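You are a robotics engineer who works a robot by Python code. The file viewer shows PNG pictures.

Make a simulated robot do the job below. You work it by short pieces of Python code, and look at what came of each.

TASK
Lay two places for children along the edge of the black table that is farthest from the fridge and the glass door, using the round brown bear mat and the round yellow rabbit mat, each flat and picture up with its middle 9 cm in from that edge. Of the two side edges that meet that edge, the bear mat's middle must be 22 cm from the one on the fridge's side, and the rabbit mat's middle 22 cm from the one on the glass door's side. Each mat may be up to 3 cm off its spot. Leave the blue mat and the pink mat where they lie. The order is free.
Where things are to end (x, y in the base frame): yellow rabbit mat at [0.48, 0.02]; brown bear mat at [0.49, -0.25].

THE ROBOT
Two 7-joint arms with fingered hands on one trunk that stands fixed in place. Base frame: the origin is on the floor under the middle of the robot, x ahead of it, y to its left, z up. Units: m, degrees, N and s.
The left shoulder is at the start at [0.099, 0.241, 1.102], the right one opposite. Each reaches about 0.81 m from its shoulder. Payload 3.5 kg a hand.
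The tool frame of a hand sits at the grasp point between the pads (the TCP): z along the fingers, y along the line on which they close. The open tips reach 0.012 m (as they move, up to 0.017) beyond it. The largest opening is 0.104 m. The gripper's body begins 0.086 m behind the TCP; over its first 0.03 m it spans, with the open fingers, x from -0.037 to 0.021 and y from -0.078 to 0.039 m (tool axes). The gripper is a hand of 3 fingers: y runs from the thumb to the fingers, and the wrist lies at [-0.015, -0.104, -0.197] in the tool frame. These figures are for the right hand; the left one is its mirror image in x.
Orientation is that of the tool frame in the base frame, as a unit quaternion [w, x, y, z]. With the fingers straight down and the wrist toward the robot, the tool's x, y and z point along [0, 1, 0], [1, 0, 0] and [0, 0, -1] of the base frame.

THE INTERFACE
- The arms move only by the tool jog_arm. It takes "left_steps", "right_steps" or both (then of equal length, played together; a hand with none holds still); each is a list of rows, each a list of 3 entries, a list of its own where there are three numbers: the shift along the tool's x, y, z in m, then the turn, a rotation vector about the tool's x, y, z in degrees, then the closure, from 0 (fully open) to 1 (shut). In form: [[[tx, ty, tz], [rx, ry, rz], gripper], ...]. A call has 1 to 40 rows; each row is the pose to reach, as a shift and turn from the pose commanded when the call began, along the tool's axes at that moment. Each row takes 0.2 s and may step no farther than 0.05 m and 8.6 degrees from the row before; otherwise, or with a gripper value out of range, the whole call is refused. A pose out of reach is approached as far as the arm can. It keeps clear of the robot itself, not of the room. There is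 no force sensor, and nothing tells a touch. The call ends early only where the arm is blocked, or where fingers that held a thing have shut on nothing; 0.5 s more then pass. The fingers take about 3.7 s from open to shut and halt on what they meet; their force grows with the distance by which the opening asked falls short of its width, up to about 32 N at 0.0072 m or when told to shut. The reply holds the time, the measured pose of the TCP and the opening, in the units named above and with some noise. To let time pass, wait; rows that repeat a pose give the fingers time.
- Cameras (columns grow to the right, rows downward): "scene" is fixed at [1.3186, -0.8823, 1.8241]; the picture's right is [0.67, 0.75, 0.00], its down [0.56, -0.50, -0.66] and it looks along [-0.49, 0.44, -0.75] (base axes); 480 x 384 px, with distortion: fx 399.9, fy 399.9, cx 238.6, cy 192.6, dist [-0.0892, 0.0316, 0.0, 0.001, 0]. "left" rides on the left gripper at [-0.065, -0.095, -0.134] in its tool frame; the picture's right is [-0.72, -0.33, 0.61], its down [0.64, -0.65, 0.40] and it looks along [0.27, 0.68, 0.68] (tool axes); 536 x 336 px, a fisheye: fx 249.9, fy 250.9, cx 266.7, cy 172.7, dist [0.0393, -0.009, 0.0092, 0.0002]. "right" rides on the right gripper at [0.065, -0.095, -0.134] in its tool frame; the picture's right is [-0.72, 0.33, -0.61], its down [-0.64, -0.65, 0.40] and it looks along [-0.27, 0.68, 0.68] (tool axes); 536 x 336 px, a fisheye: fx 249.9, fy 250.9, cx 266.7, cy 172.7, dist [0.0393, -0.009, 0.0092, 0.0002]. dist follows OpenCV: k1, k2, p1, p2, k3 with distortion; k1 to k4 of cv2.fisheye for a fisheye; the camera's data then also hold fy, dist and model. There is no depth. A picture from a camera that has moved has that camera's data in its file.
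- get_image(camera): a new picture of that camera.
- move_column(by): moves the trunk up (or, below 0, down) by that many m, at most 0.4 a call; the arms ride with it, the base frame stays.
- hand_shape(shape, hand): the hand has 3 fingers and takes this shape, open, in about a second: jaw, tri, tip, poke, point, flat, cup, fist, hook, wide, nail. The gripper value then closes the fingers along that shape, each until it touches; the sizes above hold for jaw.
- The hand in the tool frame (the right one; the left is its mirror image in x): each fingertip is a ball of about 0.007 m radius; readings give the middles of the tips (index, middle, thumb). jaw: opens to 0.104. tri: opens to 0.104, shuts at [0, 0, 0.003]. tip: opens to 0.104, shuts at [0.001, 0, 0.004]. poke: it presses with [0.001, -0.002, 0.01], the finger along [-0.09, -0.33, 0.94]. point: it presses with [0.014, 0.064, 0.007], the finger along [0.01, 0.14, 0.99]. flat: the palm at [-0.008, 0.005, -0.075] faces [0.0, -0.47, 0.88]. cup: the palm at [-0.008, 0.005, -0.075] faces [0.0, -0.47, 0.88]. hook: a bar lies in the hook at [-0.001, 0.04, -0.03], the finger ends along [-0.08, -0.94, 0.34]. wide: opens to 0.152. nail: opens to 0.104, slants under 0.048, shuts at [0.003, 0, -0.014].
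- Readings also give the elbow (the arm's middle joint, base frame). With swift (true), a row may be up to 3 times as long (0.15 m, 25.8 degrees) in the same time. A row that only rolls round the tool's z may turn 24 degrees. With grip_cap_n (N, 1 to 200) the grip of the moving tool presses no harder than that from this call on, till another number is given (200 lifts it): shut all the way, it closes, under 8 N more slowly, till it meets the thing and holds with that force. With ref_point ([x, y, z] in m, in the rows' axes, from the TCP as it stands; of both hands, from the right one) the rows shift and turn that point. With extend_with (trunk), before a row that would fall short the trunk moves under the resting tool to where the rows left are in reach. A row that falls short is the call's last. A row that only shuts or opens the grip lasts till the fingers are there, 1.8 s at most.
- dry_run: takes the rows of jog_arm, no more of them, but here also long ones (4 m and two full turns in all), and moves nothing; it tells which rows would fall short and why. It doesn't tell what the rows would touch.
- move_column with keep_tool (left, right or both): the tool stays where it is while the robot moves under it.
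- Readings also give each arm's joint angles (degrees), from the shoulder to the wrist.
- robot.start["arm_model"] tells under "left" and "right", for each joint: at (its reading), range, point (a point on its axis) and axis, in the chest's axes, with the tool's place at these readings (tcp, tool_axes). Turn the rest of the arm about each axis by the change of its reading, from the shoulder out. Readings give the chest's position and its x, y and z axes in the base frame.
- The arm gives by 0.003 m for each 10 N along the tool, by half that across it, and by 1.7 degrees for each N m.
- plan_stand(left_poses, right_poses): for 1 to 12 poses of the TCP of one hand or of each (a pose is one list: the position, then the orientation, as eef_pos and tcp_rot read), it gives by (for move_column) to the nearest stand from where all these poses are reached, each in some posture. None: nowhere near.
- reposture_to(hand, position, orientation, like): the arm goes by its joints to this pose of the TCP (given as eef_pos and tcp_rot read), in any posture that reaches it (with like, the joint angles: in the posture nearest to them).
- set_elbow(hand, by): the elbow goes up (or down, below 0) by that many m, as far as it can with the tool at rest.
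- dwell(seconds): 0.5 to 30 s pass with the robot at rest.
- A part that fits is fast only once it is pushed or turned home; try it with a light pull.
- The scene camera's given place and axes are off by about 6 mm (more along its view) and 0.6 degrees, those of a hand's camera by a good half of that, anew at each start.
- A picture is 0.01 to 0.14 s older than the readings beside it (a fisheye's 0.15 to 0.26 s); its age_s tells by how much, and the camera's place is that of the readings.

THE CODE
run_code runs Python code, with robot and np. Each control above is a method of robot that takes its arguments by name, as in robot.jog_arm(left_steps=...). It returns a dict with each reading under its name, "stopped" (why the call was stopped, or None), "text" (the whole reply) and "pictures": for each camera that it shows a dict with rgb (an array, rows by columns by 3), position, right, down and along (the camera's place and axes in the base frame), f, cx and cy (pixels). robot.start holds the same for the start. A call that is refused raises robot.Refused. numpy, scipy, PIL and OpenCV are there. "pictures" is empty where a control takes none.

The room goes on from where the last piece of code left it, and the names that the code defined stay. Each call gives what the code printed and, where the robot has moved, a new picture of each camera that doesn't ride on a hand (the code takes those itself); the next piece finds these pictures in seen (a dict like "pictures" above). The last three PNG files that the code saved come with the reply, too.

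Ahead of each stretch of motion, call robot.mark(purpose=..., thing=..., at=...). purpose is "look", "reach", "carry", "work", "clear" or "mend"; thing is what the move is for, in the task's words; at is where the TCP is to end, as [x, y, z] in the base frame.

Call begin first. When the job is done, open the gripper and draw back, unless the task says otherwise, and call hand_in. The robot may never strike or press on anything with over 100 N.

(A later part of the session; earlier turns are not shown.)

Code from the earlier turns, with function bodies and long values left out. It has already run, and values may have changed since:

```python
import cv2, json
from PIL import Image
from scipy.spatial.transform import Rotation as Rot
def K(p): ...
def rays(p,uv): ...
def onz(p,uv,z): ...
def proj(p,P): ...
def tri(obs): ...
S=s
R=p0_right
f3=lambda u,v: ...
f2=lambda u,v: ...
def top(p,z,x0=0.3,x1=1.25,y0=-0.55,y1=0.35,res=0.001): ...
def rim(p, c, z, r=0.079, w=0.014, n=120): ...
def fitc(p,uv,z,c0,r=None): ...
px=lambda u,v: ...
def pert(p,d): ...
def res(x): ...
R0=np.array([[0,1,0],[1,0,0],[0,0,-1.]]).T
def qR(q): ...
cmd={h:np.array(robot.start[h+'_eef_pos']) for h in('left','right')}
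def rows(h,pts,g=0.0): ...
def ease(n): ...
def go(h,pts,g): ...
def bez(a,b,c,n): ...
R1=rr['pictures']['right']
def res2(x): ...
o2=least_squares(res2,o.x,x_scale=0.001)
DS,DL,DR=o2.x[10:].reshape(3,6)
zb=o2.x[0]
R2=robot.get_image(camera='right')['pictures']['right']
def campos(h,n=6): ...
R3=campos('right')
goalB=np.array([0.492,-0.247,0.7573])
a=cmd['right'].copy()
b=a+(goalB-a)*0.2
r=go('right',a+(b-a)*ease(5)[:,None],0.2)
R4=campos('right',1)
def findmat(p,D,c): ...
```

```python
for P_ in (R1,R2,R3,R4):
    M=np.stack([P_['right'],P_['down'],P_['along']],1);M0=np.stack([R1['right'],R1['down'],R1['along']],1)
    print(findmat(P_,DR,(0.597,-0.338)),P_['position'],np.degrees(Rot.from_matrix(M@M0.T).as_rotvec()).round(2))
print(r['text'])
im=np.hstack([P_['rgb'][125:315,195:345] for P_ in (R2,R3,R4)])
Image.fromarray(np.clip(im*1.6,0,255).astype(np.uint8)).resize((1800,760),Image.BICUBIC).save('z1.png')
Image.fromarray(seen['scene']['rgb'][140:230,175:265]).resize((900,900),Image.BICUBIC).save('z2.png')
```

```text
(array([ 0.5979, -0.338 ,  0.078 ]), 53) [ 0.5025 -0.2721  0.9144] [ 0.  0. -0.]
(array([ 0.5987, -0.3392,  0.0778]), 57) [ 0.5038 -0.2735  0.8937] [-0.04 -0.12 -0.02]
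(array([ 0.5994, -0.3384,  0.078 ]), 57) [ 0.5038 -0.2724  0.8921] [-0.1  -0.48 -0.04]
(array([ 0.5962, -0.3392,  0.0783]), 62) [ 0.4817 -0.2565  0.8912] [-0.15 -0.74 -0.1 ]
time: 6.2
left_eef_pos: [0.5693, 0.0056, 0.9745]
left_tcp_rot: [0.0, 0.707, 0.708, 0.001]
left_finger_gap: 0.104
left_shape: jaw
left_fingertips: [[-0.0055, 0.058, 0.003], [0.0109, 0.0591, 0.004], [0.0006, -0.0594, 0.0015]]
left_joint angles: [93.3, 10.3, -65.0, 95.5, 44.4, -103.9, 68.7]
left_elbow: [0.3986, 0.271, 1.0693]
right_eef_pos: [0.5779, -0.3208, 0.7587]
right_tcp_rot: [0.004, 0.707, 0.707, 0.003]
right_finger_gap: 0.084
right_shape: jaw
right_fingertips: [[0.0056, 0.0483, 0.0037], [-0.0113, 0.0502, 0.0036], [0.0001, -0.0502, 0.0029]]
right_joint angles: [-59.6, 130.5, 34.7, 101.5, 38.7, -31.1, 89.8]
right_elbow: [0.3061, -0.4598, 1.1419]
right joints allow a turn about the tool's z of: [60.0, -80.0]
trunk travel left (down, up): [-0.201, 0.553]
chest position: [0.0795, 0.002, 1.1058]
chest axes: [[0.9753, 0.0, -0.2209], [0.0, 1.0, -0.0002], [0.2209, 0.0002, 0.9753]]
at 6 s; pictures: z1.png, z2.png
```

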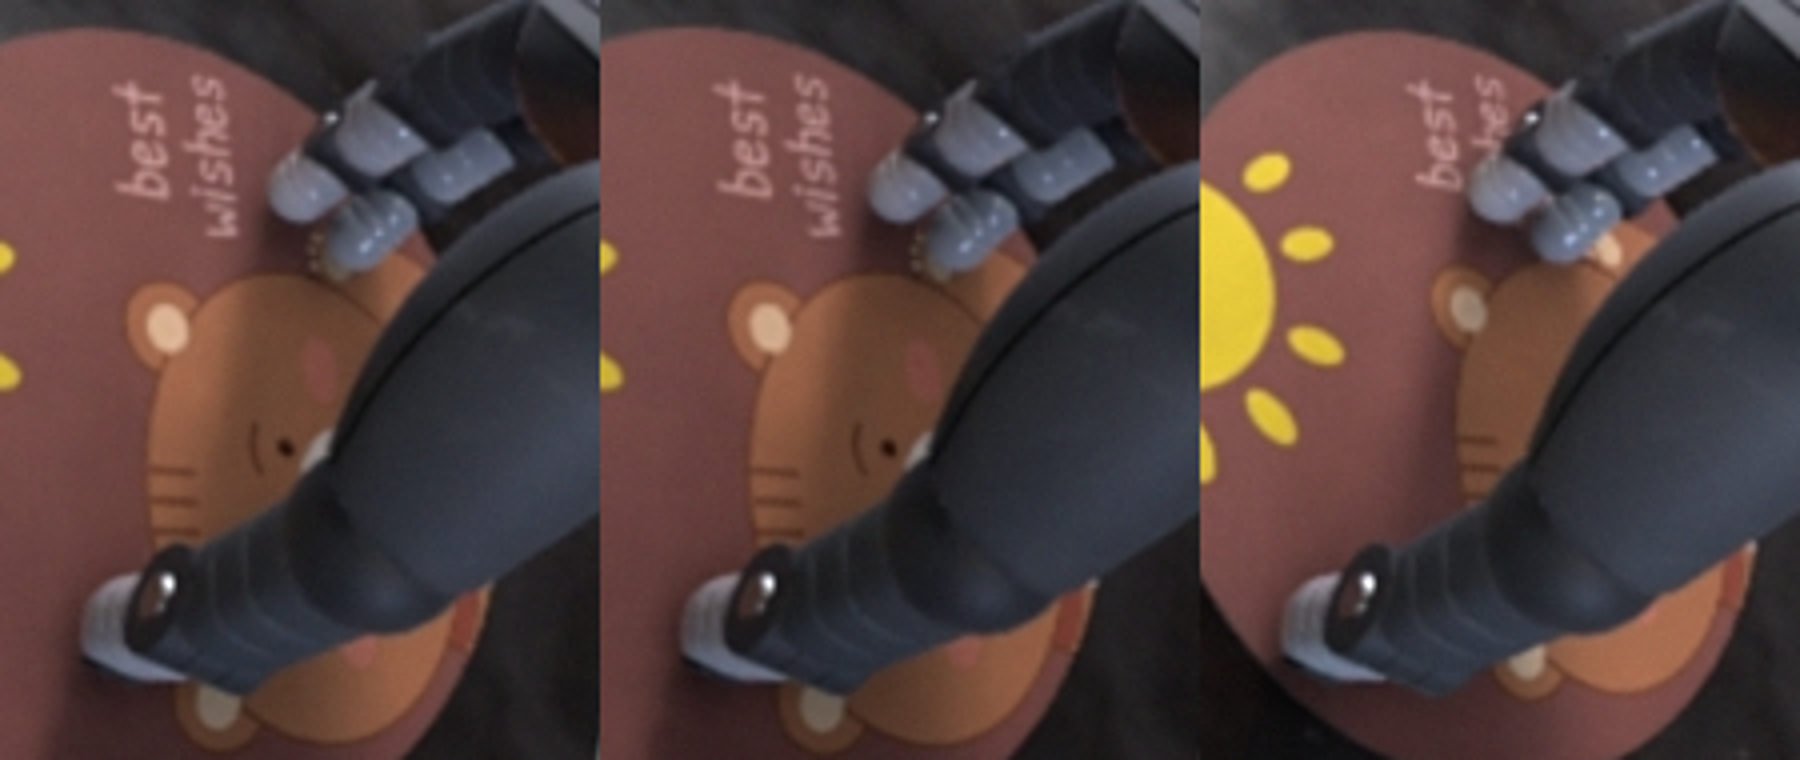

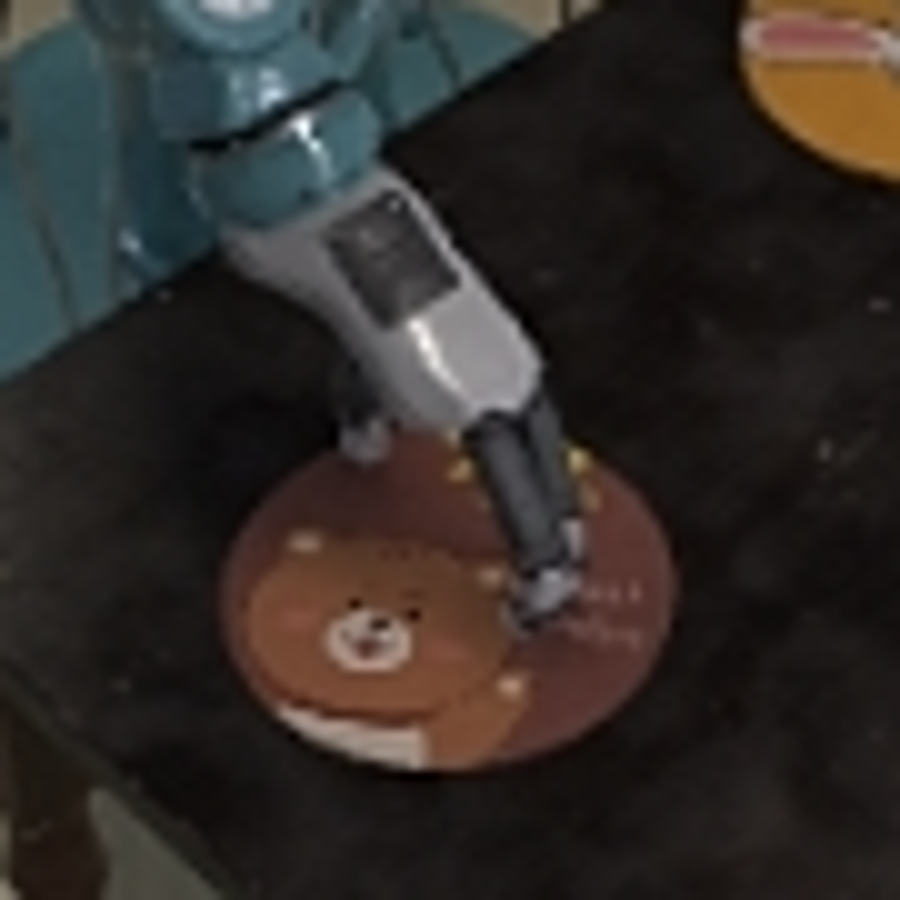

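```python
a=cmd['right'].copy()
u=(goalB-a)*[1,1,0];u/=np.linalg.norm(u)
b=a.copy();b[2]=0.753
c=b+u*0.015
pts=np.vstack([a+(b-a)*ease(2)[:,None],b+(c-b)*ease(4)[:,None]])
r=go('right',pts,0.2)
R5=campos('right',1)
def tilt(P_,P0):
    M=np.stack([P_['right'],P_['down'],P_['along']],1);M0=np.stack([P0['right'],P0['down'],P0['along']],1)
    return np.degrees(Rot.from_matrix(M@M0.T).as_rotvec()).round(2)
print(findmat(R5,DR,(0.592,-0.334)),tilt(R5,R1))
Image.fromarray(R5['rgb']).resize((1072,672),Image.LANCZOS).save('right.png')
```

```text
stopped None cmd [ 0.5646 -0.3092  0.753 ] meas [0.5682, -0.3116, 0.7579] [0.008, 0.708, 0.706, 0.006] 0.0831 [[0.0056, 0.0483, 0.0037], [-0.0119, 0.0503, 0.0041], [0.0008, -0.0505, 0.0029]] t 7.8
cam [ 0.472  -0.2457  0.8901] [0. 0. 0.] [ 0.6958 -0.2752 -0.6635]
(array([ 0.5956, -0.3379,  0.0782]), 69) [-0.33 -1.18 -0.35]
at 8 s; pictures: scene, right.png
```

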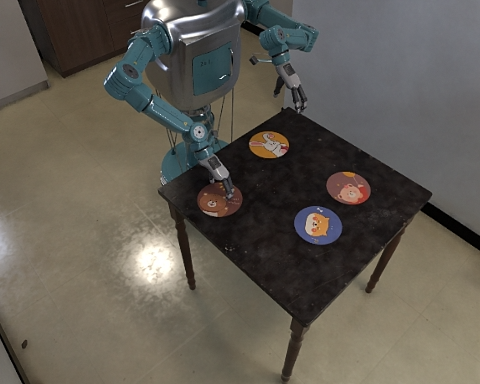

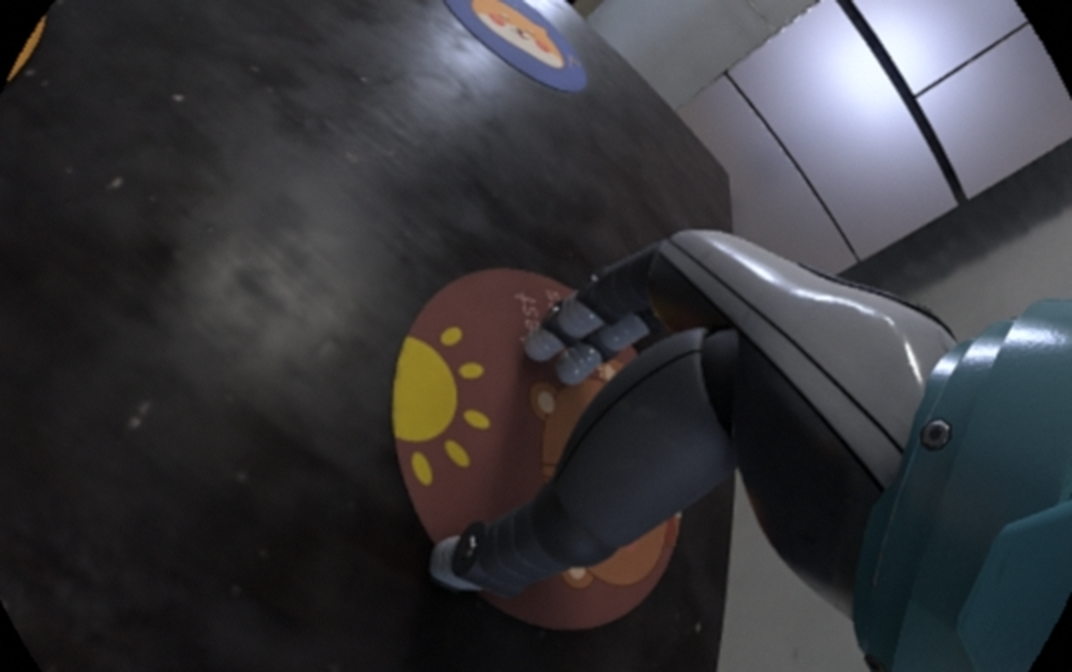

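```python
cR={'left':R0.copy(),'right':R0.copy()}
from scipy.spatial.transform import Slerp
def rows2(h,pts,Rs,g):
    gs=np.broadcast_to(g,len(pts))
    if np.ndim(Rs)==2: Rs=[Rs]*len(pts)
    return [[(cR[h].T@(np.array(p)-cmd[h])).tolist(),np.degrees(Rot.from_matrix(cR[h].T@Q).as_rotvec()).tolist(),float(gg)] for p,Q,gg in zip(pts,Rs,gs)]
def go2(h,pts,Rs,g):
    r=robot.jog_arm(**{h+'_steps':rows2(h,pts,Rs,g)})
    cmd[h]=np.array(pts[-1],float);cR[h]=np.array(Rs if np.ndim(Rs)==2 else Rs[-1])
    print('stopped',r['stopped'],'cmd',cmd[h].round(4),'err mm',((r[h+'_eef_pos']-cmd[h])*1000).round(1),'rot err (tool)',np.degrees(Rot.from_matrix(cR[h].T@qR(r[h+'_tcp_rot'])).as_rotvec()).round(2),r[h+'_fingertips'],'t',r['time'])
    return r
def ori(yaw,lean=0,pitch=0):
    # lean>0: tool +x side lower; pitch>0: thumb side lower
    return Rot.from_euler('z',yaw,degrees=True).as_matrix()@R0@Rot.from_euler('y',-lean,degrees=True).as_matrix()@Rot.from_euler('x',-pitch,degrees=True).as_matrix()
cB=np.array([0.596,-0.338]);gB=np.array([0.492,-0.247]);uB=(gB-cB)/np.linalg.norm(gB-cB)
yawB=np.degrees(np.arctan2(-uB[0],uB[1]));QB=ori(yawB,8,0.7);print(yawB,QB.round(3))
tips=np.array([[0.0056, 0.0483, 0.0037], [-0.0107, 0.0484, 0.0035], [0.0001, -0.0502, 0.0029]])
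print((tips@QB.T).round(4))
p1=np.r_[cB-uB*0.088,0.775];p2=np.r_[cB-uB*0.088,0.756];p3=np.r_[gB-uB*0.068,0.756]
print(p1,p3,np.linalg.norm((p2+tips@QB.T)[:,:2]-cB,axis=1),(p2+tips@QB.T))
print(robot.dry_run(right_steps=rows2('right',[cmd['right']+[0,0,0.025],p1,p2,p3,p3+[0,-0.03,0.12]],[R0,QB,QB,QB,QB],0.2))['text'])
cA=np.array([0.5095,-0.012]);gA=np.array([0.483,0.018]);uA=(gA-cA)/np.linalg.norm(gA-cA)
yawA=np.degrees(np.arctan2(-uA[0],uA[1]));QA=ori(yawA,0,1.2);print(yawA)
print(robot.dry_run(left_steps=rows2('left',[np.r_[cA-uA*0.09,0.78],np.r_[cA-uA*0.09,0.756],np.r_[gA-uA*0.07,0.756],np.r_[gA-uA*0.09,0.88]],QA,0.2))['text'])
Image.fromarray(np.clip(R5['rgb'][160:310,180:280]*1.8,0,255).astype(np.uint8)).resize((800,1200),Image.BICUBIC).save('z1.png')
Image.fromarray(np.clip(R5['rgb'][0:60,210:310]*1.5,0,255).astype(np.uint8)).resize((1200,720),Image.BICUBIC).save('z2.png')
```

```text
48.814074834290345 [[-0.745  0.657  0.113]
 [ 0.652  0.754 -0.082]
 [-0.139  0.012 -0.99 ]]
[[ 0.028   0.0397 -0.0039]
 [ 0.0402  0.0292 -0.0014]
 [-0.0327 -0.038  -0.0035]]
[ 0.66222675 -0.39594841  0.775     ] [ 0.54317522 -0.29177831  0.756     ] [0.09595421 0.1102156  0.10163111] [[ 0.6902122  -0.35620089  0.75214125]
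 [ 0.70240298 -0.36673821  0.75460902]
 [ 0.62948904 -0.43395502  0.75250719]]
right hand would fall short: row 3 (row 3: joint 1, 2 at its end (1 is at the shoulder); short by 0.02 m and 0.0 degrees; another posture of the arm reaches the last pose; with extend_with the robot looks for a place from which the rows are in reach)
right fingertips at the last pose, as now bent (base frame): [[0.571, -0.283, 0.871], [0.586, -0.293, 0.873], [0.51, -0.36, 0.871]]
41.45523354440509
every row is in reach
left fingertips at the last pose, as now bent (base frame): [[0.59, -0.016, 0.879], [0.579, -0.003, 0.878], [0.498, -0.089, 0.878]]
at 8 s; pictures: scene, z1.png, z2.png
```

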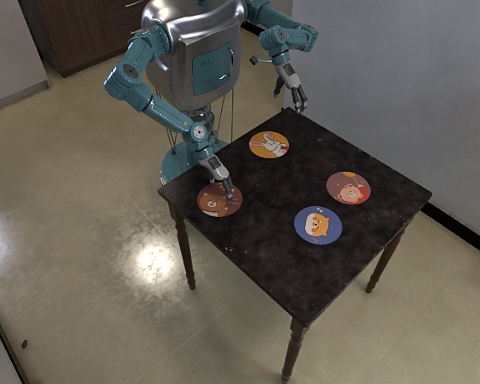

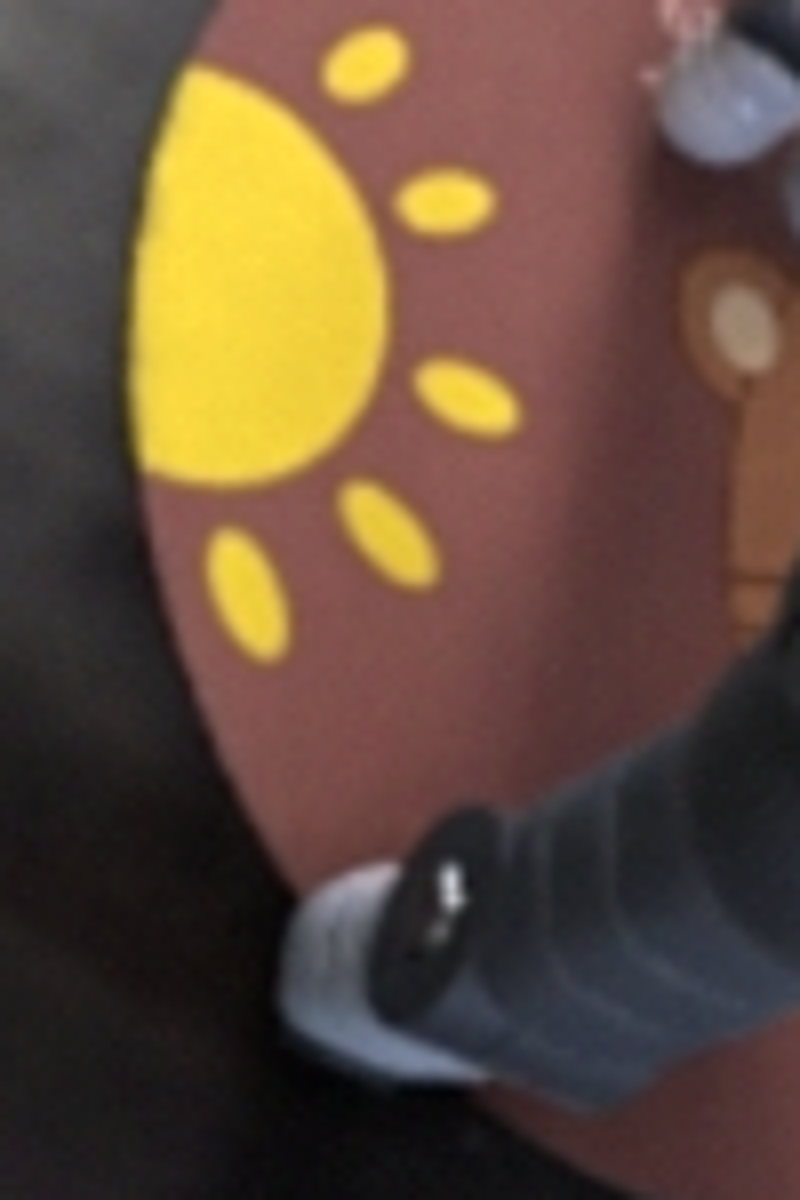

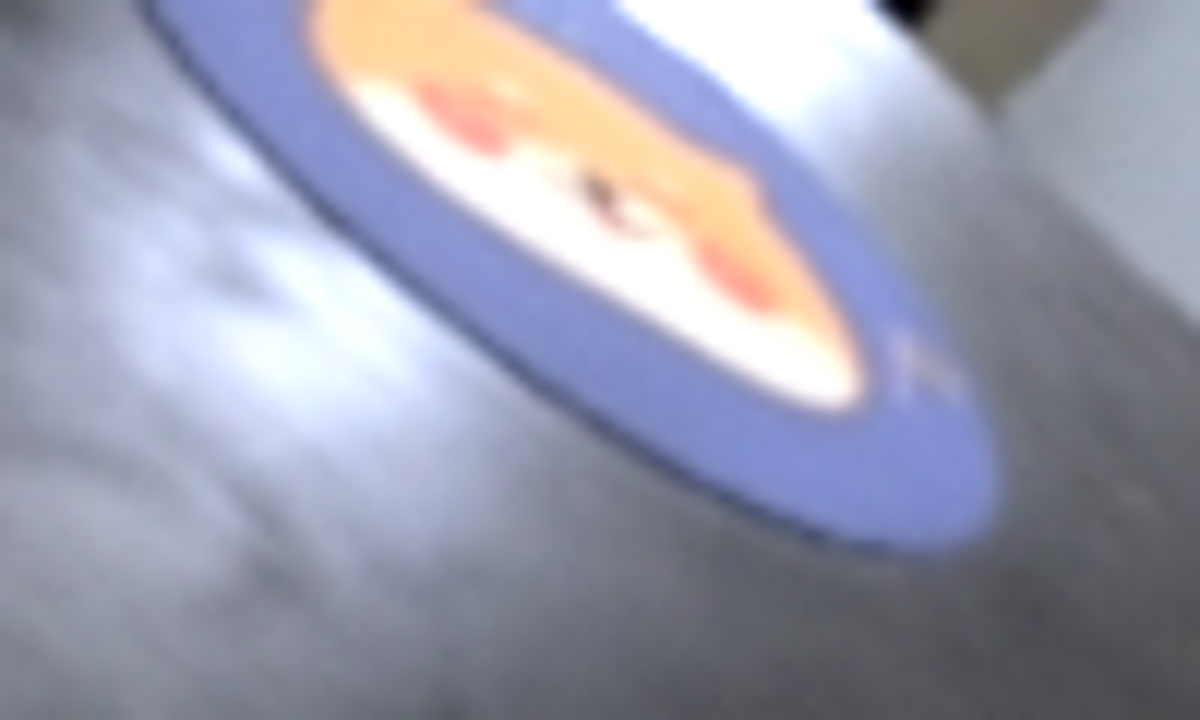

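```python
def plan_push(c,g,yaw,lean,pitch,z=0.756):
    Q=ori(yaw,lean,pitch);n=np.array([-np.sin(np.radians(yaw)),np.cos(np.radians(yaw))])
    u=(g-c)/np.linalg.norm(g-c)
    s0=c-n*0.068-u*0.014;s1=g-n*0.068
    return Q,np.r_[s0,z],np.r_[s1,z]
for yaw in (49,40,35,30,25,20):
  for lean in (8,0,-8):
    Q,s0,s1=plan_push(cB,gB,yaw,lean,0.7)
    pts=[cmd['right']+[0,0,0.025],s0+[0,0,0.02],s0,s0+(s1-s0)*.33,s0+(s1-s0)*.67,s1,s1+[0,-0.03,0.12]]
    t=robot.dry_run(right_steps=rows2('right',pts,[R0]+[Q]*6,0.2))['text']
    print(yaw,lean,s0.round(3),t.split('\n')[0][:200])
```

```text
49 8 [ 0.658 -0.392  0.756] right hand would fall short: row 3 (row 3: joint 1, 2 at its end (1 is at the shoulder); short by 0.014 m and 0.0 degrees; another posture of the arm reaches the last pose; with extend_with the robot 
49 0 [ 0.658 -0.392  0.756] right hand would fall short: row 2, 3, 4 (row 2: joint 1, 2 at its end (1 is at the shoulder); short by 0.014 m and 5.0 degrees; another posture of the arm reaches the last pose; with extend_with the 
49 -8 [ 0.658 -0.392  0.756] right hand would fall short: row 2, 3, 4 (row 2: joint 1, 2 at its end (1 is at the shoulder); short by 0.026 m and 10.0 degrees; another posture of the arm reaches the last pose; with extend_with the
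40 8 [ 0.65  -0.399  0.756] every row is in reach
40 0 [ 0.65  -0.399  0.756] right hand would fall short: row 3 (row 3: joint 1, 2 at its end (1 is at the shoulder); short by 0.019 m and 0.0 degrees; another posture of the arm reaches the last pose; with extend_with the robot 
40 -8 [ 0.65  -0.399  0.756] right hand would fall short: row 2, 3, 4 (row 2: joint 1, 2 at its end (1 is at the shoulder); short by 0.016 m and 5.0 degrees; another posture of the arm reaches the last pose; with extend_with the 
35 8 [ 0.646 -0.403  0.756] every row is in reach
35 0 [ 0.646 -0.403  0.756] right hand would fall short: row 3 (row 3: joint 1, 2 at its end (1 is at the shoulder); short by 0.004 m and 0.0 degrees; another posture of the arm reaches the last pose; with extend_with the robot 
35 -8 [ 0.646 -0.403  0.756] right hand would fall short: row 2, 3, 4 (row 2: joint 1, 2 at its end (1 is at the shoulder); short by 0.009 m and 2.0 degrees; another posture of the arm reaches the last pose; with extend_with the 
30 8 [ 0.641 -0.406  0.756] every row is in reach
30 0 [ 0.641 -0.406  0.756] every row is in reach
30 -8 [ 0.641 -0.406  0.756] right hand would fall short: row 3 (row 3: joint 1, 2 at its end (1 is at the shoulder); short by 0.021 m and 0.0 degrees; another posture of the arm reaches the last pose; with extend_with the robot 
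25 8 [ 0.635 -0.409  0.756] every row is in reach
25 0 [ 0.635 -0.409  0.756] every row is in reach
25 -8 [ 0.635 -0.409  0.756] every row is in reach
20 8 [ 0.63  -0.411  0.756] every row is in reach
20 0 [ 0.63  -0.411  0.756] every row is in reach
20 -8 [ 0.63  -0.411  0.756] every row is in reach
at 8 s; pictures: scene
```

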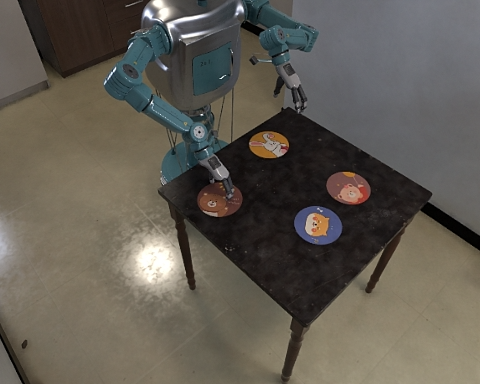

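```python
QB=ori(35,8,0.7)
ex=np.array([-np.sin(np.radians(35)),np.cos(np.radians(35))]);ey=np.array([ex[1],-ex[0]])
offB=ex*0.069+ey*(-0.0047)
s0=np.r_[cB-offB-ex*0.014,0.7565]
print(s0,np.linalg.norm((s0+tips@QB.T)[:,:2]-cB,axis=1),(s0+tips@QB.T))
a=cmd['right'].copy();n=14
t=ease(n)[:,None]
c1=a+[0,0,0.052];c2=s0+[0,0,0.042]
# horizontal travel and the turn begin once the tips are clear, and end before they land
w=np.clip((np.arange(1,n+1)-2)/9,0,1);w=0.5-0.5*np.cos(np.pi*w)
pts=(1-t)**3*a+3*t*(1-t)**2*c1+3*t*t*(1-t)*c2+t**3*s0
pts[:,:2]=a[:2]+(s0-a)[:2]*w[:,None]
pts[0,2]=0.759;pts[1,2]=0.768;pts[2,2]=0.776;pts[3,2]=0.783
Rs=Slerp([0,1],Rot.from_matrix([R0,QB]))(w).as_matrix()
print(pts.round(4))
d=robot.dry_run(right_steps=rows2('right',pts,Rs,0.2))['text'];print(d)
if d.startswith('every'):
    robot.mark(purpose='mend',thing='brown bear mat',at=s0.tolist())
    r=go2('right',pts,Rs,0.2);print(r['right_joint angles'],r['chest position'])
    R6=campos('right',1)
    print(findmat(R6,DR,cB))
    Image.fromarray(R6['rgb']).resize((1072,672),Image.LANCZOS).save('right.png')
```

```text
[ 0.64745686 -0.40329381  0.7565    ] [0.0942329  0.10798097 0.09497664] [[ 0.68412344 -0.37137811  0.75264125]
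 [ 0.6934456  -0.38452146  0.75510902]
 [ 0.60659115 -0.43238426  0.75300719]]
[[ 0.5646 -0.3092  0.759 ]
 [ 0.5646 -0.3092  0.768 ]
 [ 0.5671 -0.3121  0.776 ]
 [ 0.5743 -0.3202  0.783 ]
 [ 0.5853 -0.3328  0.7836]
 [ 0.5988 -0.3481  0.7885]
 [ 0.6132 -0.3644  0.79  ]
 [ 0.6267 -0.3798  0.788 ]
 [ 0.6378 -0.3923  0.7831]
 [ 0.645  -0.4005  0.7763]
 [ 0.6475 -0.4033  0.7689]
 [ 0.6475 -0.4033  0.7625]
 [ 0.6475 -0.4033  0.7581]
 [ 0.6475 -0.4033  0.7565]]
every row is in reach
right fingertips at the last pose, as now bent (base frame): [[0.684, -0.372, 0.751], [0.696, -0.385, 0.754], [0.607, -0.432, 0.752]]
stopped None cmd [ 0.6475 -0.4033  0.7565] err mm [ 0.2 -0.1 -0.3] rot err (tool) [-0.04  0.11  0.08] [[0.0056, 0.0483, 0.0037], [-0.0107, 0.0477, 0.0037], [0.0002, -0.0511, 0.0027]] t 11.1
[-63.1, 143.9, 14.2, 63.2, 30.4, 21.7, 79.5] [0.0783, 0.0005, 1.1061]
cam [ 0.5228 -0.3896  0.8802] [0. 0. 0.] [ 0.7721  0.1015 -0.6273]
(array([ 0.5979, -0.3381,  0.0783]), 86)
at 11 s; pictures: scene, right.png
```

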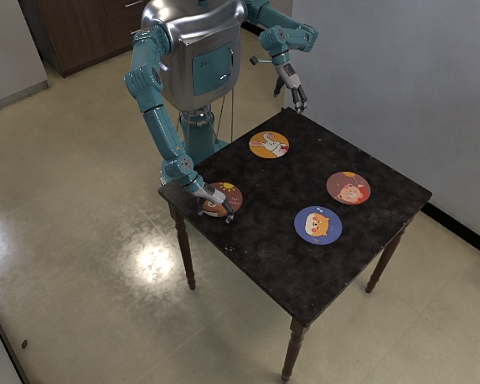

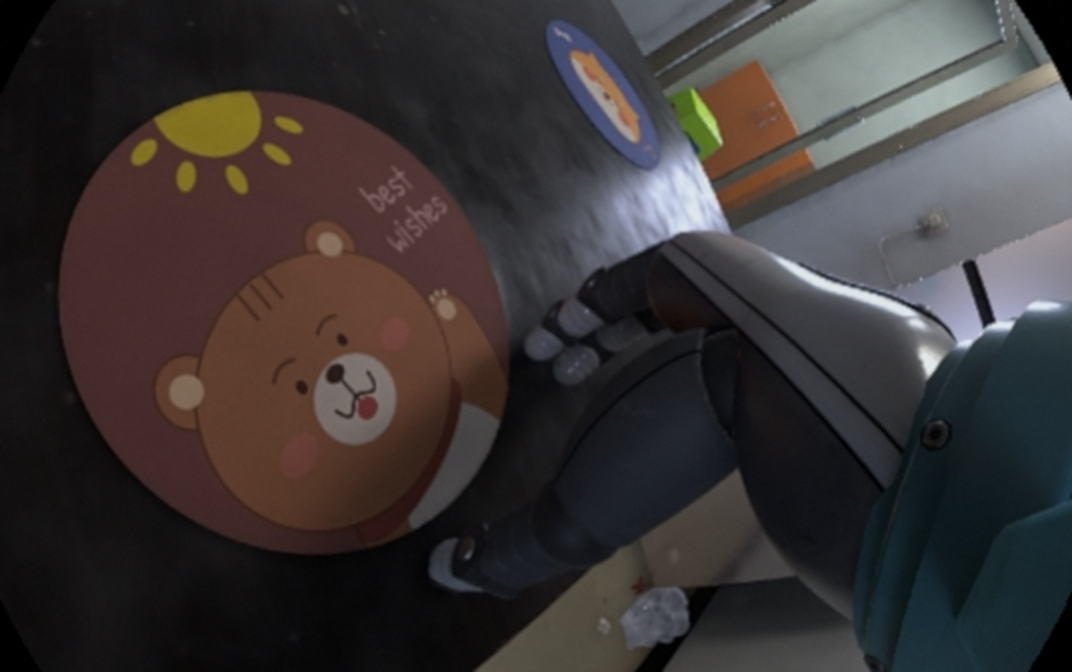

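```python
QB2=ori(35,8,0.0)
s1=np.r_[gB-offB,0.7555]
robot.mark(purpose='carry',thing='brown bear mat',at=s1.tolist())
a=cmd['right'].copy();u=(s1-a)*[1,1,0];u/=np.linalg.norm(u)
b=a+u*0.035;b[2]=0.7555
pts=a+(b-a)*ease(7)[:,None];pts[:,2]=0.7555
r=go2('right',pts,QB2,0.2)
R7=campos('right',1)
print(findmat(R7,DR,cB+u[:2]*0.02),findmat(R7,DR,cB))
Image.fromarray(R7['rgb']).resize((1072,672),Image.LANCZOS).save('right.png')
```

```text
stopped None cmd [ 0.6216 -0.3797  0.7555] err mm [ 1.9 -1.4  1.7] rot err (tool) [-0.48 -0.15  0.22] [[0.0062, 0.0495, 0.0033], [-0.0107, 0.0477, 0.0037], [0.0007, -0.05, 0.0031]] t 13.0
cam [ 0.4976 -0.3677  0.88  ] [0. 0. 0.] [ 0.7732  0.0956 -0.6269]
(array([ 0.5808, -0.3267,  0.0782]), 87) (array([ 0.6068, -0.3361,  0.0808]), 31)
at 13 s; pictures: scene, right.png
```

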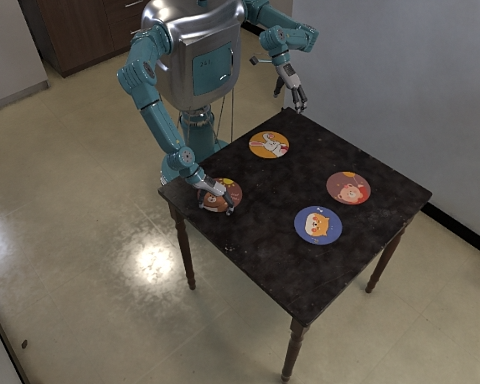

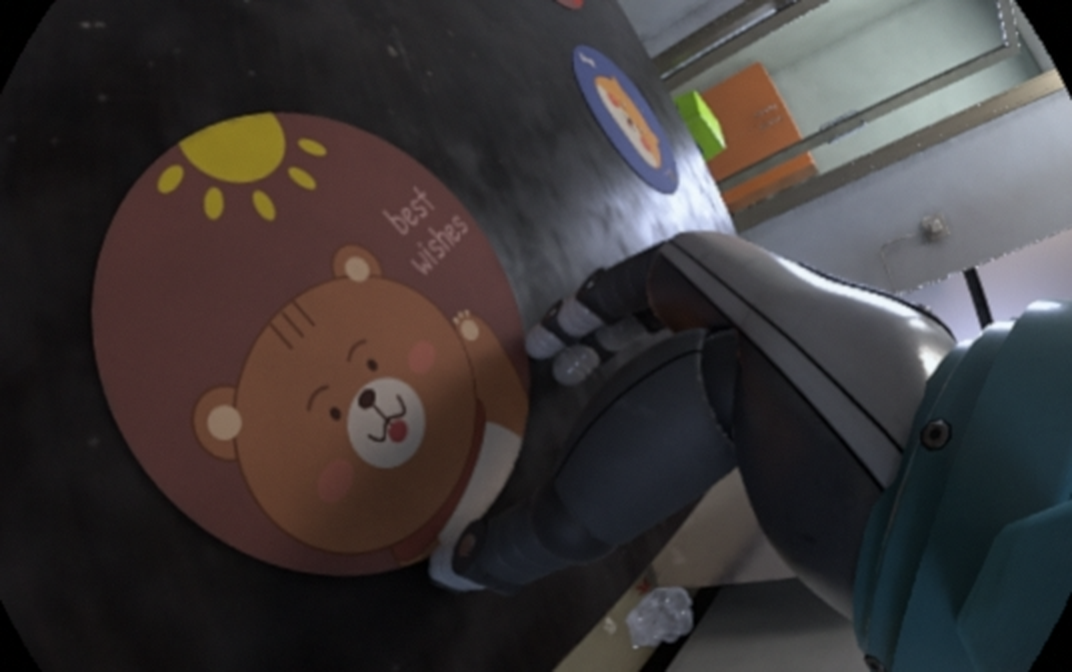

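```python
gB=np.array([0.493,-0.249])
a=cmd['right'].copy();b=np.r_[a[:2]+gB-np.array([0.5808,-0.3267]),0.7557]
robot.mark(purpose='carry',thing='brown bear mat',at=b.tolist())
r=go2('right',a+(b-a)*ease(15)[:,None],QB2,0.2)
R8=campos('right',1)
print(findmat(R8,DR,gB))
Image.fromarray(R8['rgb']).resize((1072,672),Image.LANCZOS).save('right.png')
Image.fromarray(top(pert(R8,DR),zb-0.002)).save('top.png')
```

```text
stopped None cmd [ 0.5338 -0.302   0.7557] err mm [ 1.  -0.9  2.7] rot err (tool) [-0.3   0.   -0.21] [[0.0048, 0.0492, 0.0038], [-0.0107, 0.0477, 0.0037], [-0.0005, -0.0499, 0.0034]] t 16.4
cam [ 0.4097 -0.2903  0.88  ] [0. 0. 0.] [ 0.7691  0.1023 -0.6309]
(array([ 0.4915, -0.2555,  0.0778]), 69)
at 16 s; pictures: scene, right.png, top.png
```

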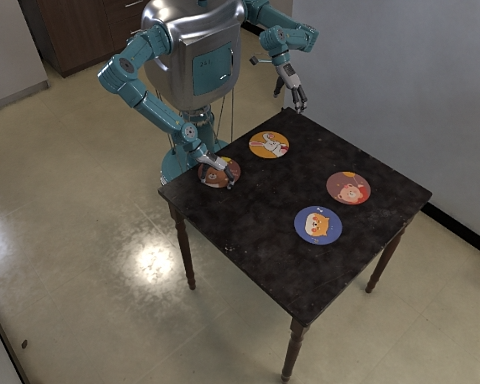

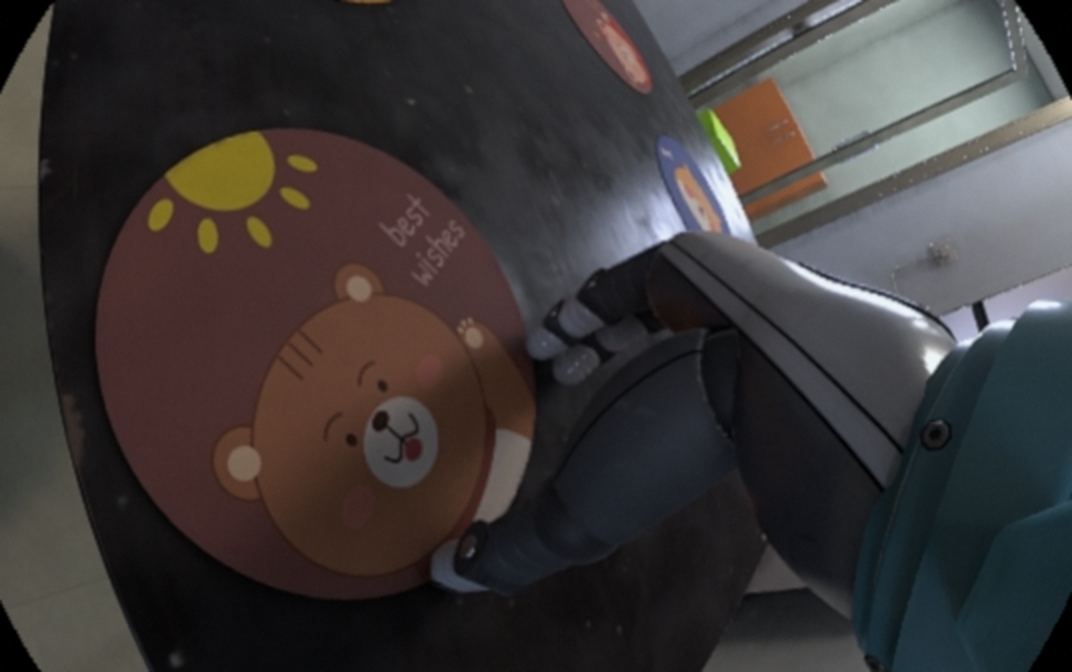

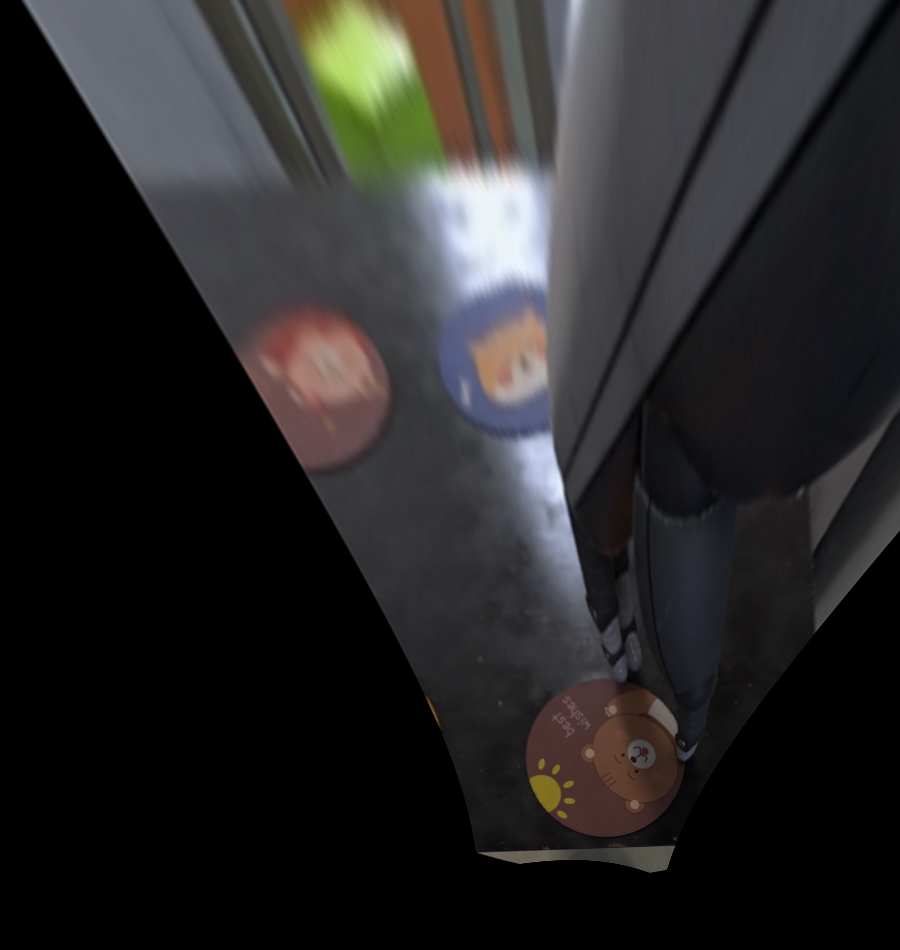

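```python
a=cmd['right'].copy();b=np.array([0.535,-0.37,0.91])
pts=bez(a,a+[0.02,-0.02,0.06],b,8)
d=robot.dry_run(right_steps=rows2('right',pts,QB2,0.2))['text'];print(d)
assert d.startswith('every')
robot.mark(purpose='clear',thing='brown bear mat',at=b.tolist())
r=go2('right',pts,QB2,[0.2,0.2,0.17,0.13,0.09,0.05,0.02,0])

yawL=32;QA=ori(yawL,3,0.9)
ex=np.array([-np.sin(np.radians(yawL)),np.cos(np.radians(yawL))]);ey=np.array([ex[1],-ex[0]])
offA=ex*0.072+ey*(-0.008)
s0=np.r_[cA-offA-uA*0.015,0.7565]
tipsL=tips*[-1,1,1]
print(s0,np.linalg.norm((s0+tipsL@QA.T)[:,:2]-cA,axis=1))
n=14
tt=np.arange(1,n+1)/n;t=(10*tt**3-15*tt**4+6*tt**5)[:,None]
a=cmd['left'].copy();c1=np.r_[s0[:2],0.89]
pts=(1-t)**2*a+2*t*(1-t)*c1+t*t*s0
w=np.r_[ease(10),[1]*4]
Rs=Slerp([0,1],Rot.from_matrix([R0,QA]))(w).as_matrix()
sE=np.r_[gA-offA,0.7555]
d=robot.dry_run(left_steps=rows2('left',np.vstack([pts,sE]),list(Rs)+[QA],0.2))['text'];print(d)
if d.startswith('every'):
    robot.mark(purpose='reach',thing='yellow rabbit mat',at=s0.tolist())
    r=go2('left',pts,Rs,0.2*w);print(r['left_joint angles'],r['chest position'])
    L1=campos('left',1)
    print(findmat(L1,DL,cA))
    Image.fromarray(L1['rgb']).resize((1072,672),Image.LANCZOS).save('left.png')
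    R9=campos('right',1)
    print(findmat(R9,DR,gB),findmat(R9,DR,cA))
    Image.fromarray(R9['rgb']).resize((1072,672),Image.LANCZOS).save('right.png')
```

```text
every row is in reach
right fingertips at the last pose, as now bent (base frame): [[0.573, -0.339, 0.904], [0.581, -0.352, 0.907], [0.495, -0.4, 0.906]]
stopped None cmd [ 0.535 -0.37   0.91 ] err mm [-1.5 -1.1  1.1] rot err (tool) [-0.15  0.05 -0.22] [[0.0068, 0.0577, 0.0035], [-0.0116, 0.059, 0.0044], [-0.0002, -0.0592, 0.001]] t 18.5
[ 0.56436909 -0.08006221  0.7565    ] [0.10965156 0.09636114 0.09570444]
every row is in reach
left fingertips at the last pose, as now bent (base frame): [[0.58, -0.014, 0.755], [0.572, 0.001, 0.753], [0.477, -0.071, 0.754]]
stopped None cmd [ 0.5644 -0.0801  0.7565] err mm [-1.  -2.3  1.3] rot err (tool) [0.06 0.06 0.23] [[-0.0063, 0.0464, 0.0055], [0.0109, 0.0465, 0.0034], [0.0, -0.0433, 0.003]] t 21.7
[83.0, -13.5, -94.3, 60.8, 36.2, -91.7, 111.5] [0.0794, -0.0002, 1.1081]
cam [ 0.5121 -0.1806  0.8931] [0. 0. 0.] [ 0.4673  0.5642 -0.6807]
(array([ 0.5086, -0.0119,  0.0776]), 46)
cam [ 0.4099 -0.3574  1.0344] [0. 0. 0.] [ 0.7659  0.1016 -0.6348]
(array([ 0.4933, -0.2494,  0.0788]), 85) (array([ 0.5088, -0.0104,  0.0786]), 47)
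at 22 s; pictures: scene, left.png, right.png
```

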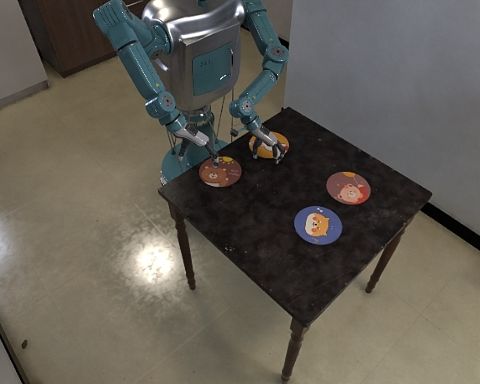

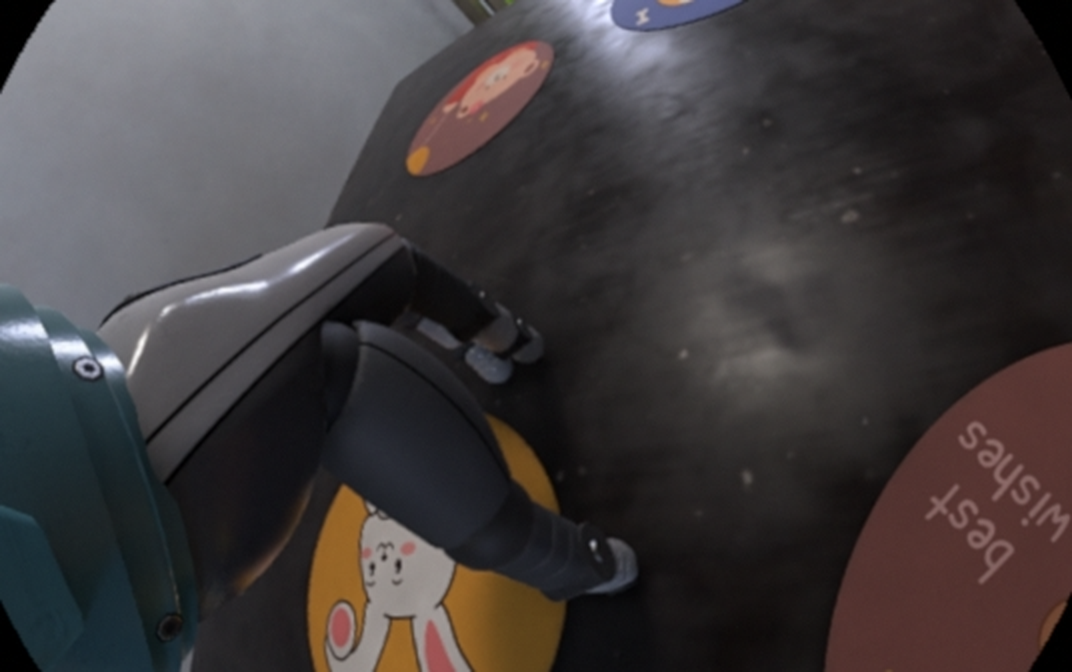

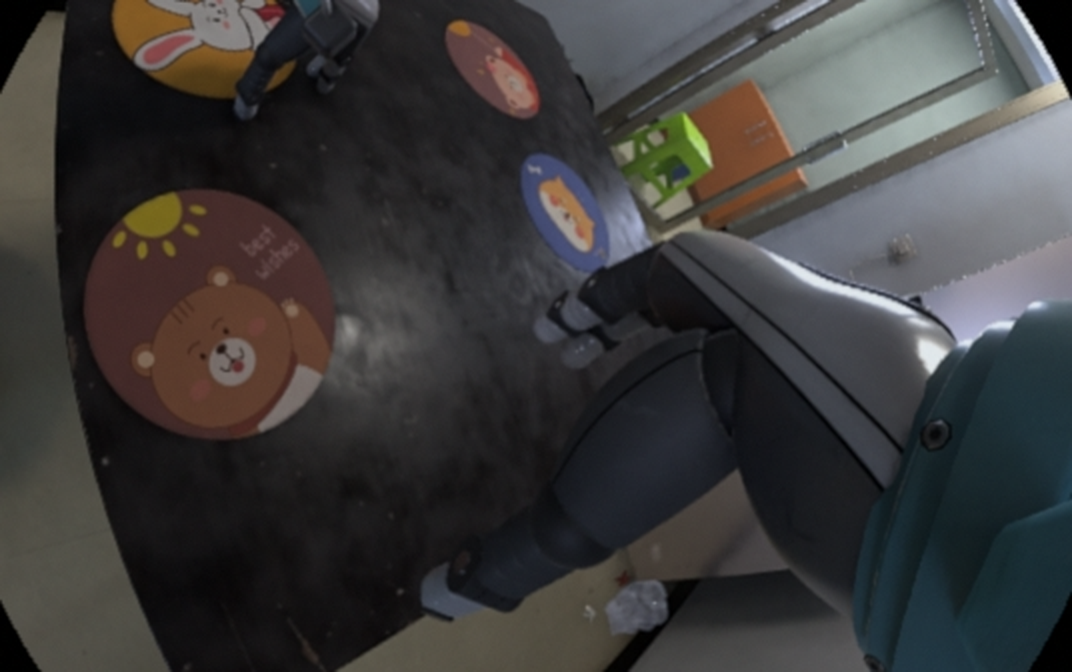

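```python
gA=np.array([0.483,0.017]);QA2=ori(yawL,6,1.2)
a=cmd['left'].copy();b=np.r_[gA-offA,0.7555]
n=10
pts=a+(b-a)*ease(n)[:,None];pts[:,2]=0.7555
Rs=Slerp([0,1],Rot.from_matrix([QA,QA2]))(np.clip(np.arange(1,n+1)/3,0,1)).as_matrix()
d=robot.dry_run(left_steps=rows2('left',pts,Rs,0.2))['text'];print(d)
assert d.startswith('every')
robot.mark(purpose='carry',thing='yellow rabbit mat',at=b.tolist())
r=go2('left',pts,Rs,0.2)
L2=campos('left',1);R10=campos('right',1)
print(findmat(L2,DL,gA),findmat(R10,DR,gA))
Image.fromarray(L2['rgb']).resize((1072,672),Image.LANCZOS).save('left.png')
Image.fromarray(R10['rgb']).resize((1072,672),Image.LANCZOS).save('right.png')
```

```text
every row is in reach
left fingertips at the last pose, as now bent (base frame): [[0.572, -0.02, 0.754], [0.563, -0.005, 0.752], [0.486, -0.067, 0.753]]
stopped None cmd [ 0.5279 -0.0398  0.7555] err mm [ 1.9 -1.5  2.7] rot err (tool) [-0.36 -0.35 -0.07] [[-0.0064, 0.0494, 0.004], [0.0108, 0.0494, 0.0036], [0.0001, -0.0506, 0.0021]] t 26.2
cam [ 0.471  -0.1351  0.8949] [0. 0. 0.] [ 0.4908  0.5383 -0.6851]
cam [ 0.4097 -0.3575  1.0346] [0. 0. 0.] [ 0.7661  0.1017 -0.6346]
(array([0.4856, 0.0138, 0.0774]), 54) (array([0.4879, 0.015 , 0.0783]), 51)
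at 26 s; pictures: scene, left.png, right.png
```

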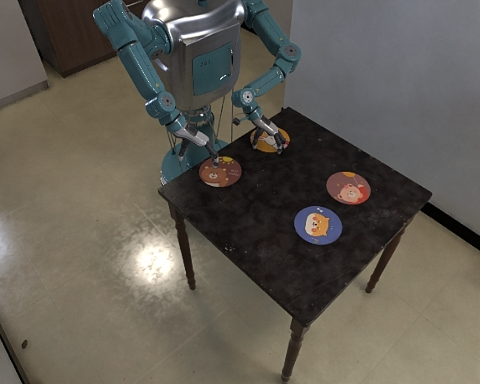

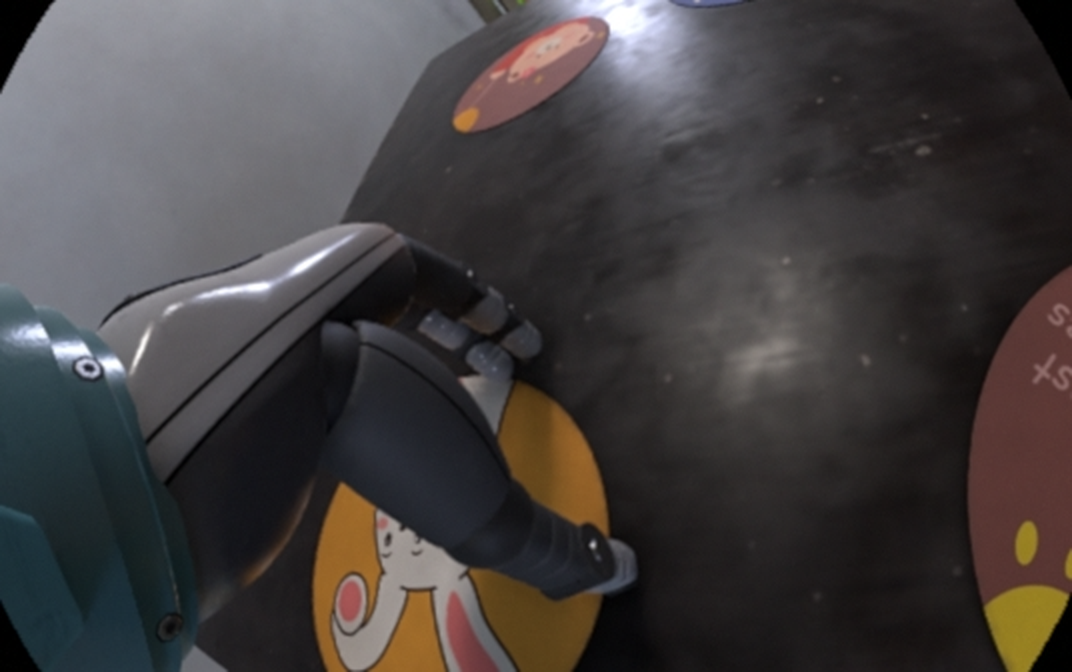

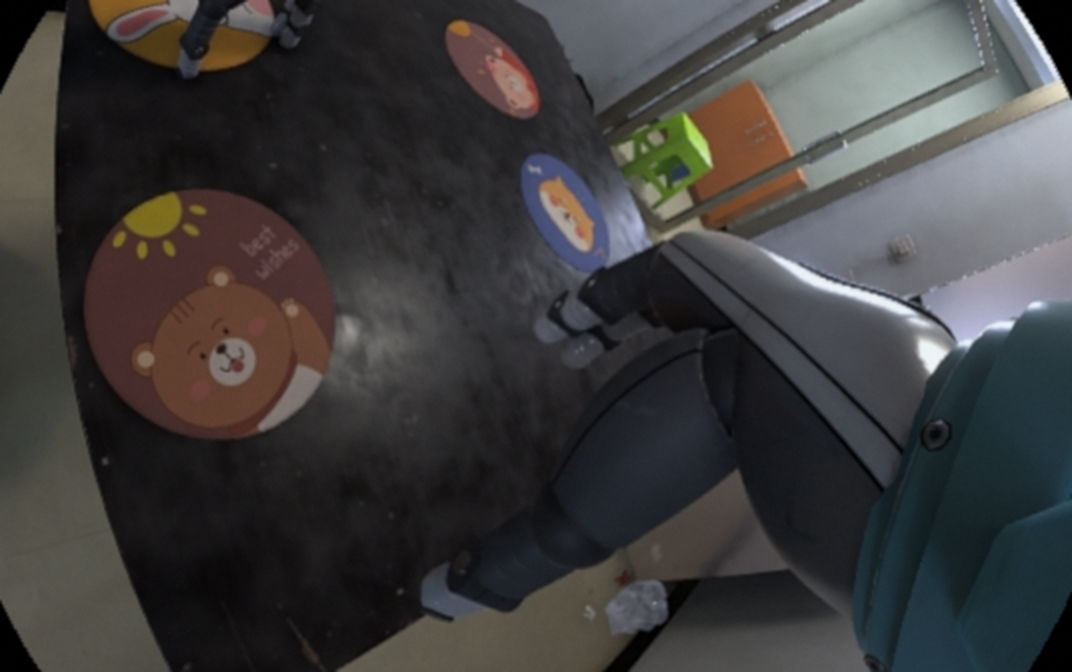

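```python
a=cmd['left'].copy();b=np.array([0.56,0.01,0.92]);n=9
pts=bez(a,a+[0.012,-0.012,0.08],b,n)
w=np.r_[0,0,ease(n-2)]
Rs=Slerp([0,1],Rot.from_matrix([QA2,ori(10,0,0)]))(w).as_matrix()
d=robot.dry_run(left_steps=rows2('left',pts,Rs,0.2))['text'];print(d)
assert d.startswith('every')
robot.mark(purpose='clear',thing='yellow rabbit mat',at=b.tolist())
r=go2('left',pts,Rs,0.2*(1-w));print(r['left_finger_gap'],r['right_finger_gap'])
L3=campos('left',1);R11=campos('right',1);S2=robot.get_image(camera='scene')['pictures']['scene']
print('rabbit',findmat(L3,DL,gA),findmat(R11,DR,gA),findmat(S2,DS,gA))
print('bear',findmat(R11,DR,gB),findmat(S2,DS,gB))
for nm,c in (('blue',(0.901,-0.166)),('pink',(0.865,0.041))): print(nm,findmat(S,DS,c),findmat(S2,DS,c))
im=top(pert(S2,DS),zb).copy()
for (x,y) in ((0.48,0.02),(0.49,-0.25)):
    c=(int((0.35-y)*1000),int((1.25-x)*1000));cv2.circle(im,c,78,(0,255,0),1);cv2.circle(im,c,2,(0,255,0),-1)
Image.fromarray(im).save('top.png')
Image.fromarray(R11['rgb']).resize((1072,672),Image.LANCZOS).save('right.png')
```

```text
every row is in reach
left fingertips at the last pose, as now bent (base frame): [[0.609, 0.012, 0.917], [0.606, 0.029, 0.917], [0.511, 0.001, 0.917]]
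stopped None cmd [0.56 0.01 0.92] err mm [ 0.4 -0.7 -0.3] rot err (tool) [ 0.1  -0.24 -0.14] [[-0.006, 0.0575, 0.0031], [0.0108, 0.0594, 0.0035], [0.0004, -0.0604, 0.0011]] t 30.4
0.1012 0.0951
cam [ 0.4794 -0.0704  1.0542] [0. 0. 0.] [ 0.6272  0.3833 -0.678 ]
cam [ 0.4099 -0.3574  1.0345] [0. 0. 0.] [ 0.766   0.1018 -0.6347]
rabbit (array([0.4868, 0.0193, 0.0789]), 61) (array([0.4858, 0.0173, 0.0786]), 55) (array([0.4866, 0.0157, 0.0775]), 92)
bear (array([ 0.4933, -0.2493,  0.0788]), 88) (array([ 0.4943, -0.2505,  0.0779]), 94)
blue (array([ 0.9014, -0.1663,  0.0784]), 113) (array([ 0.9014, -0.1662,  0.0785]), 113)
pink (array([0.8648, 0.0415, 0.0779]), 105) (array([0.8648, 0.0415, 0.0779]), 104)
at 30 s; pictures: scene, top.png, right.png
```

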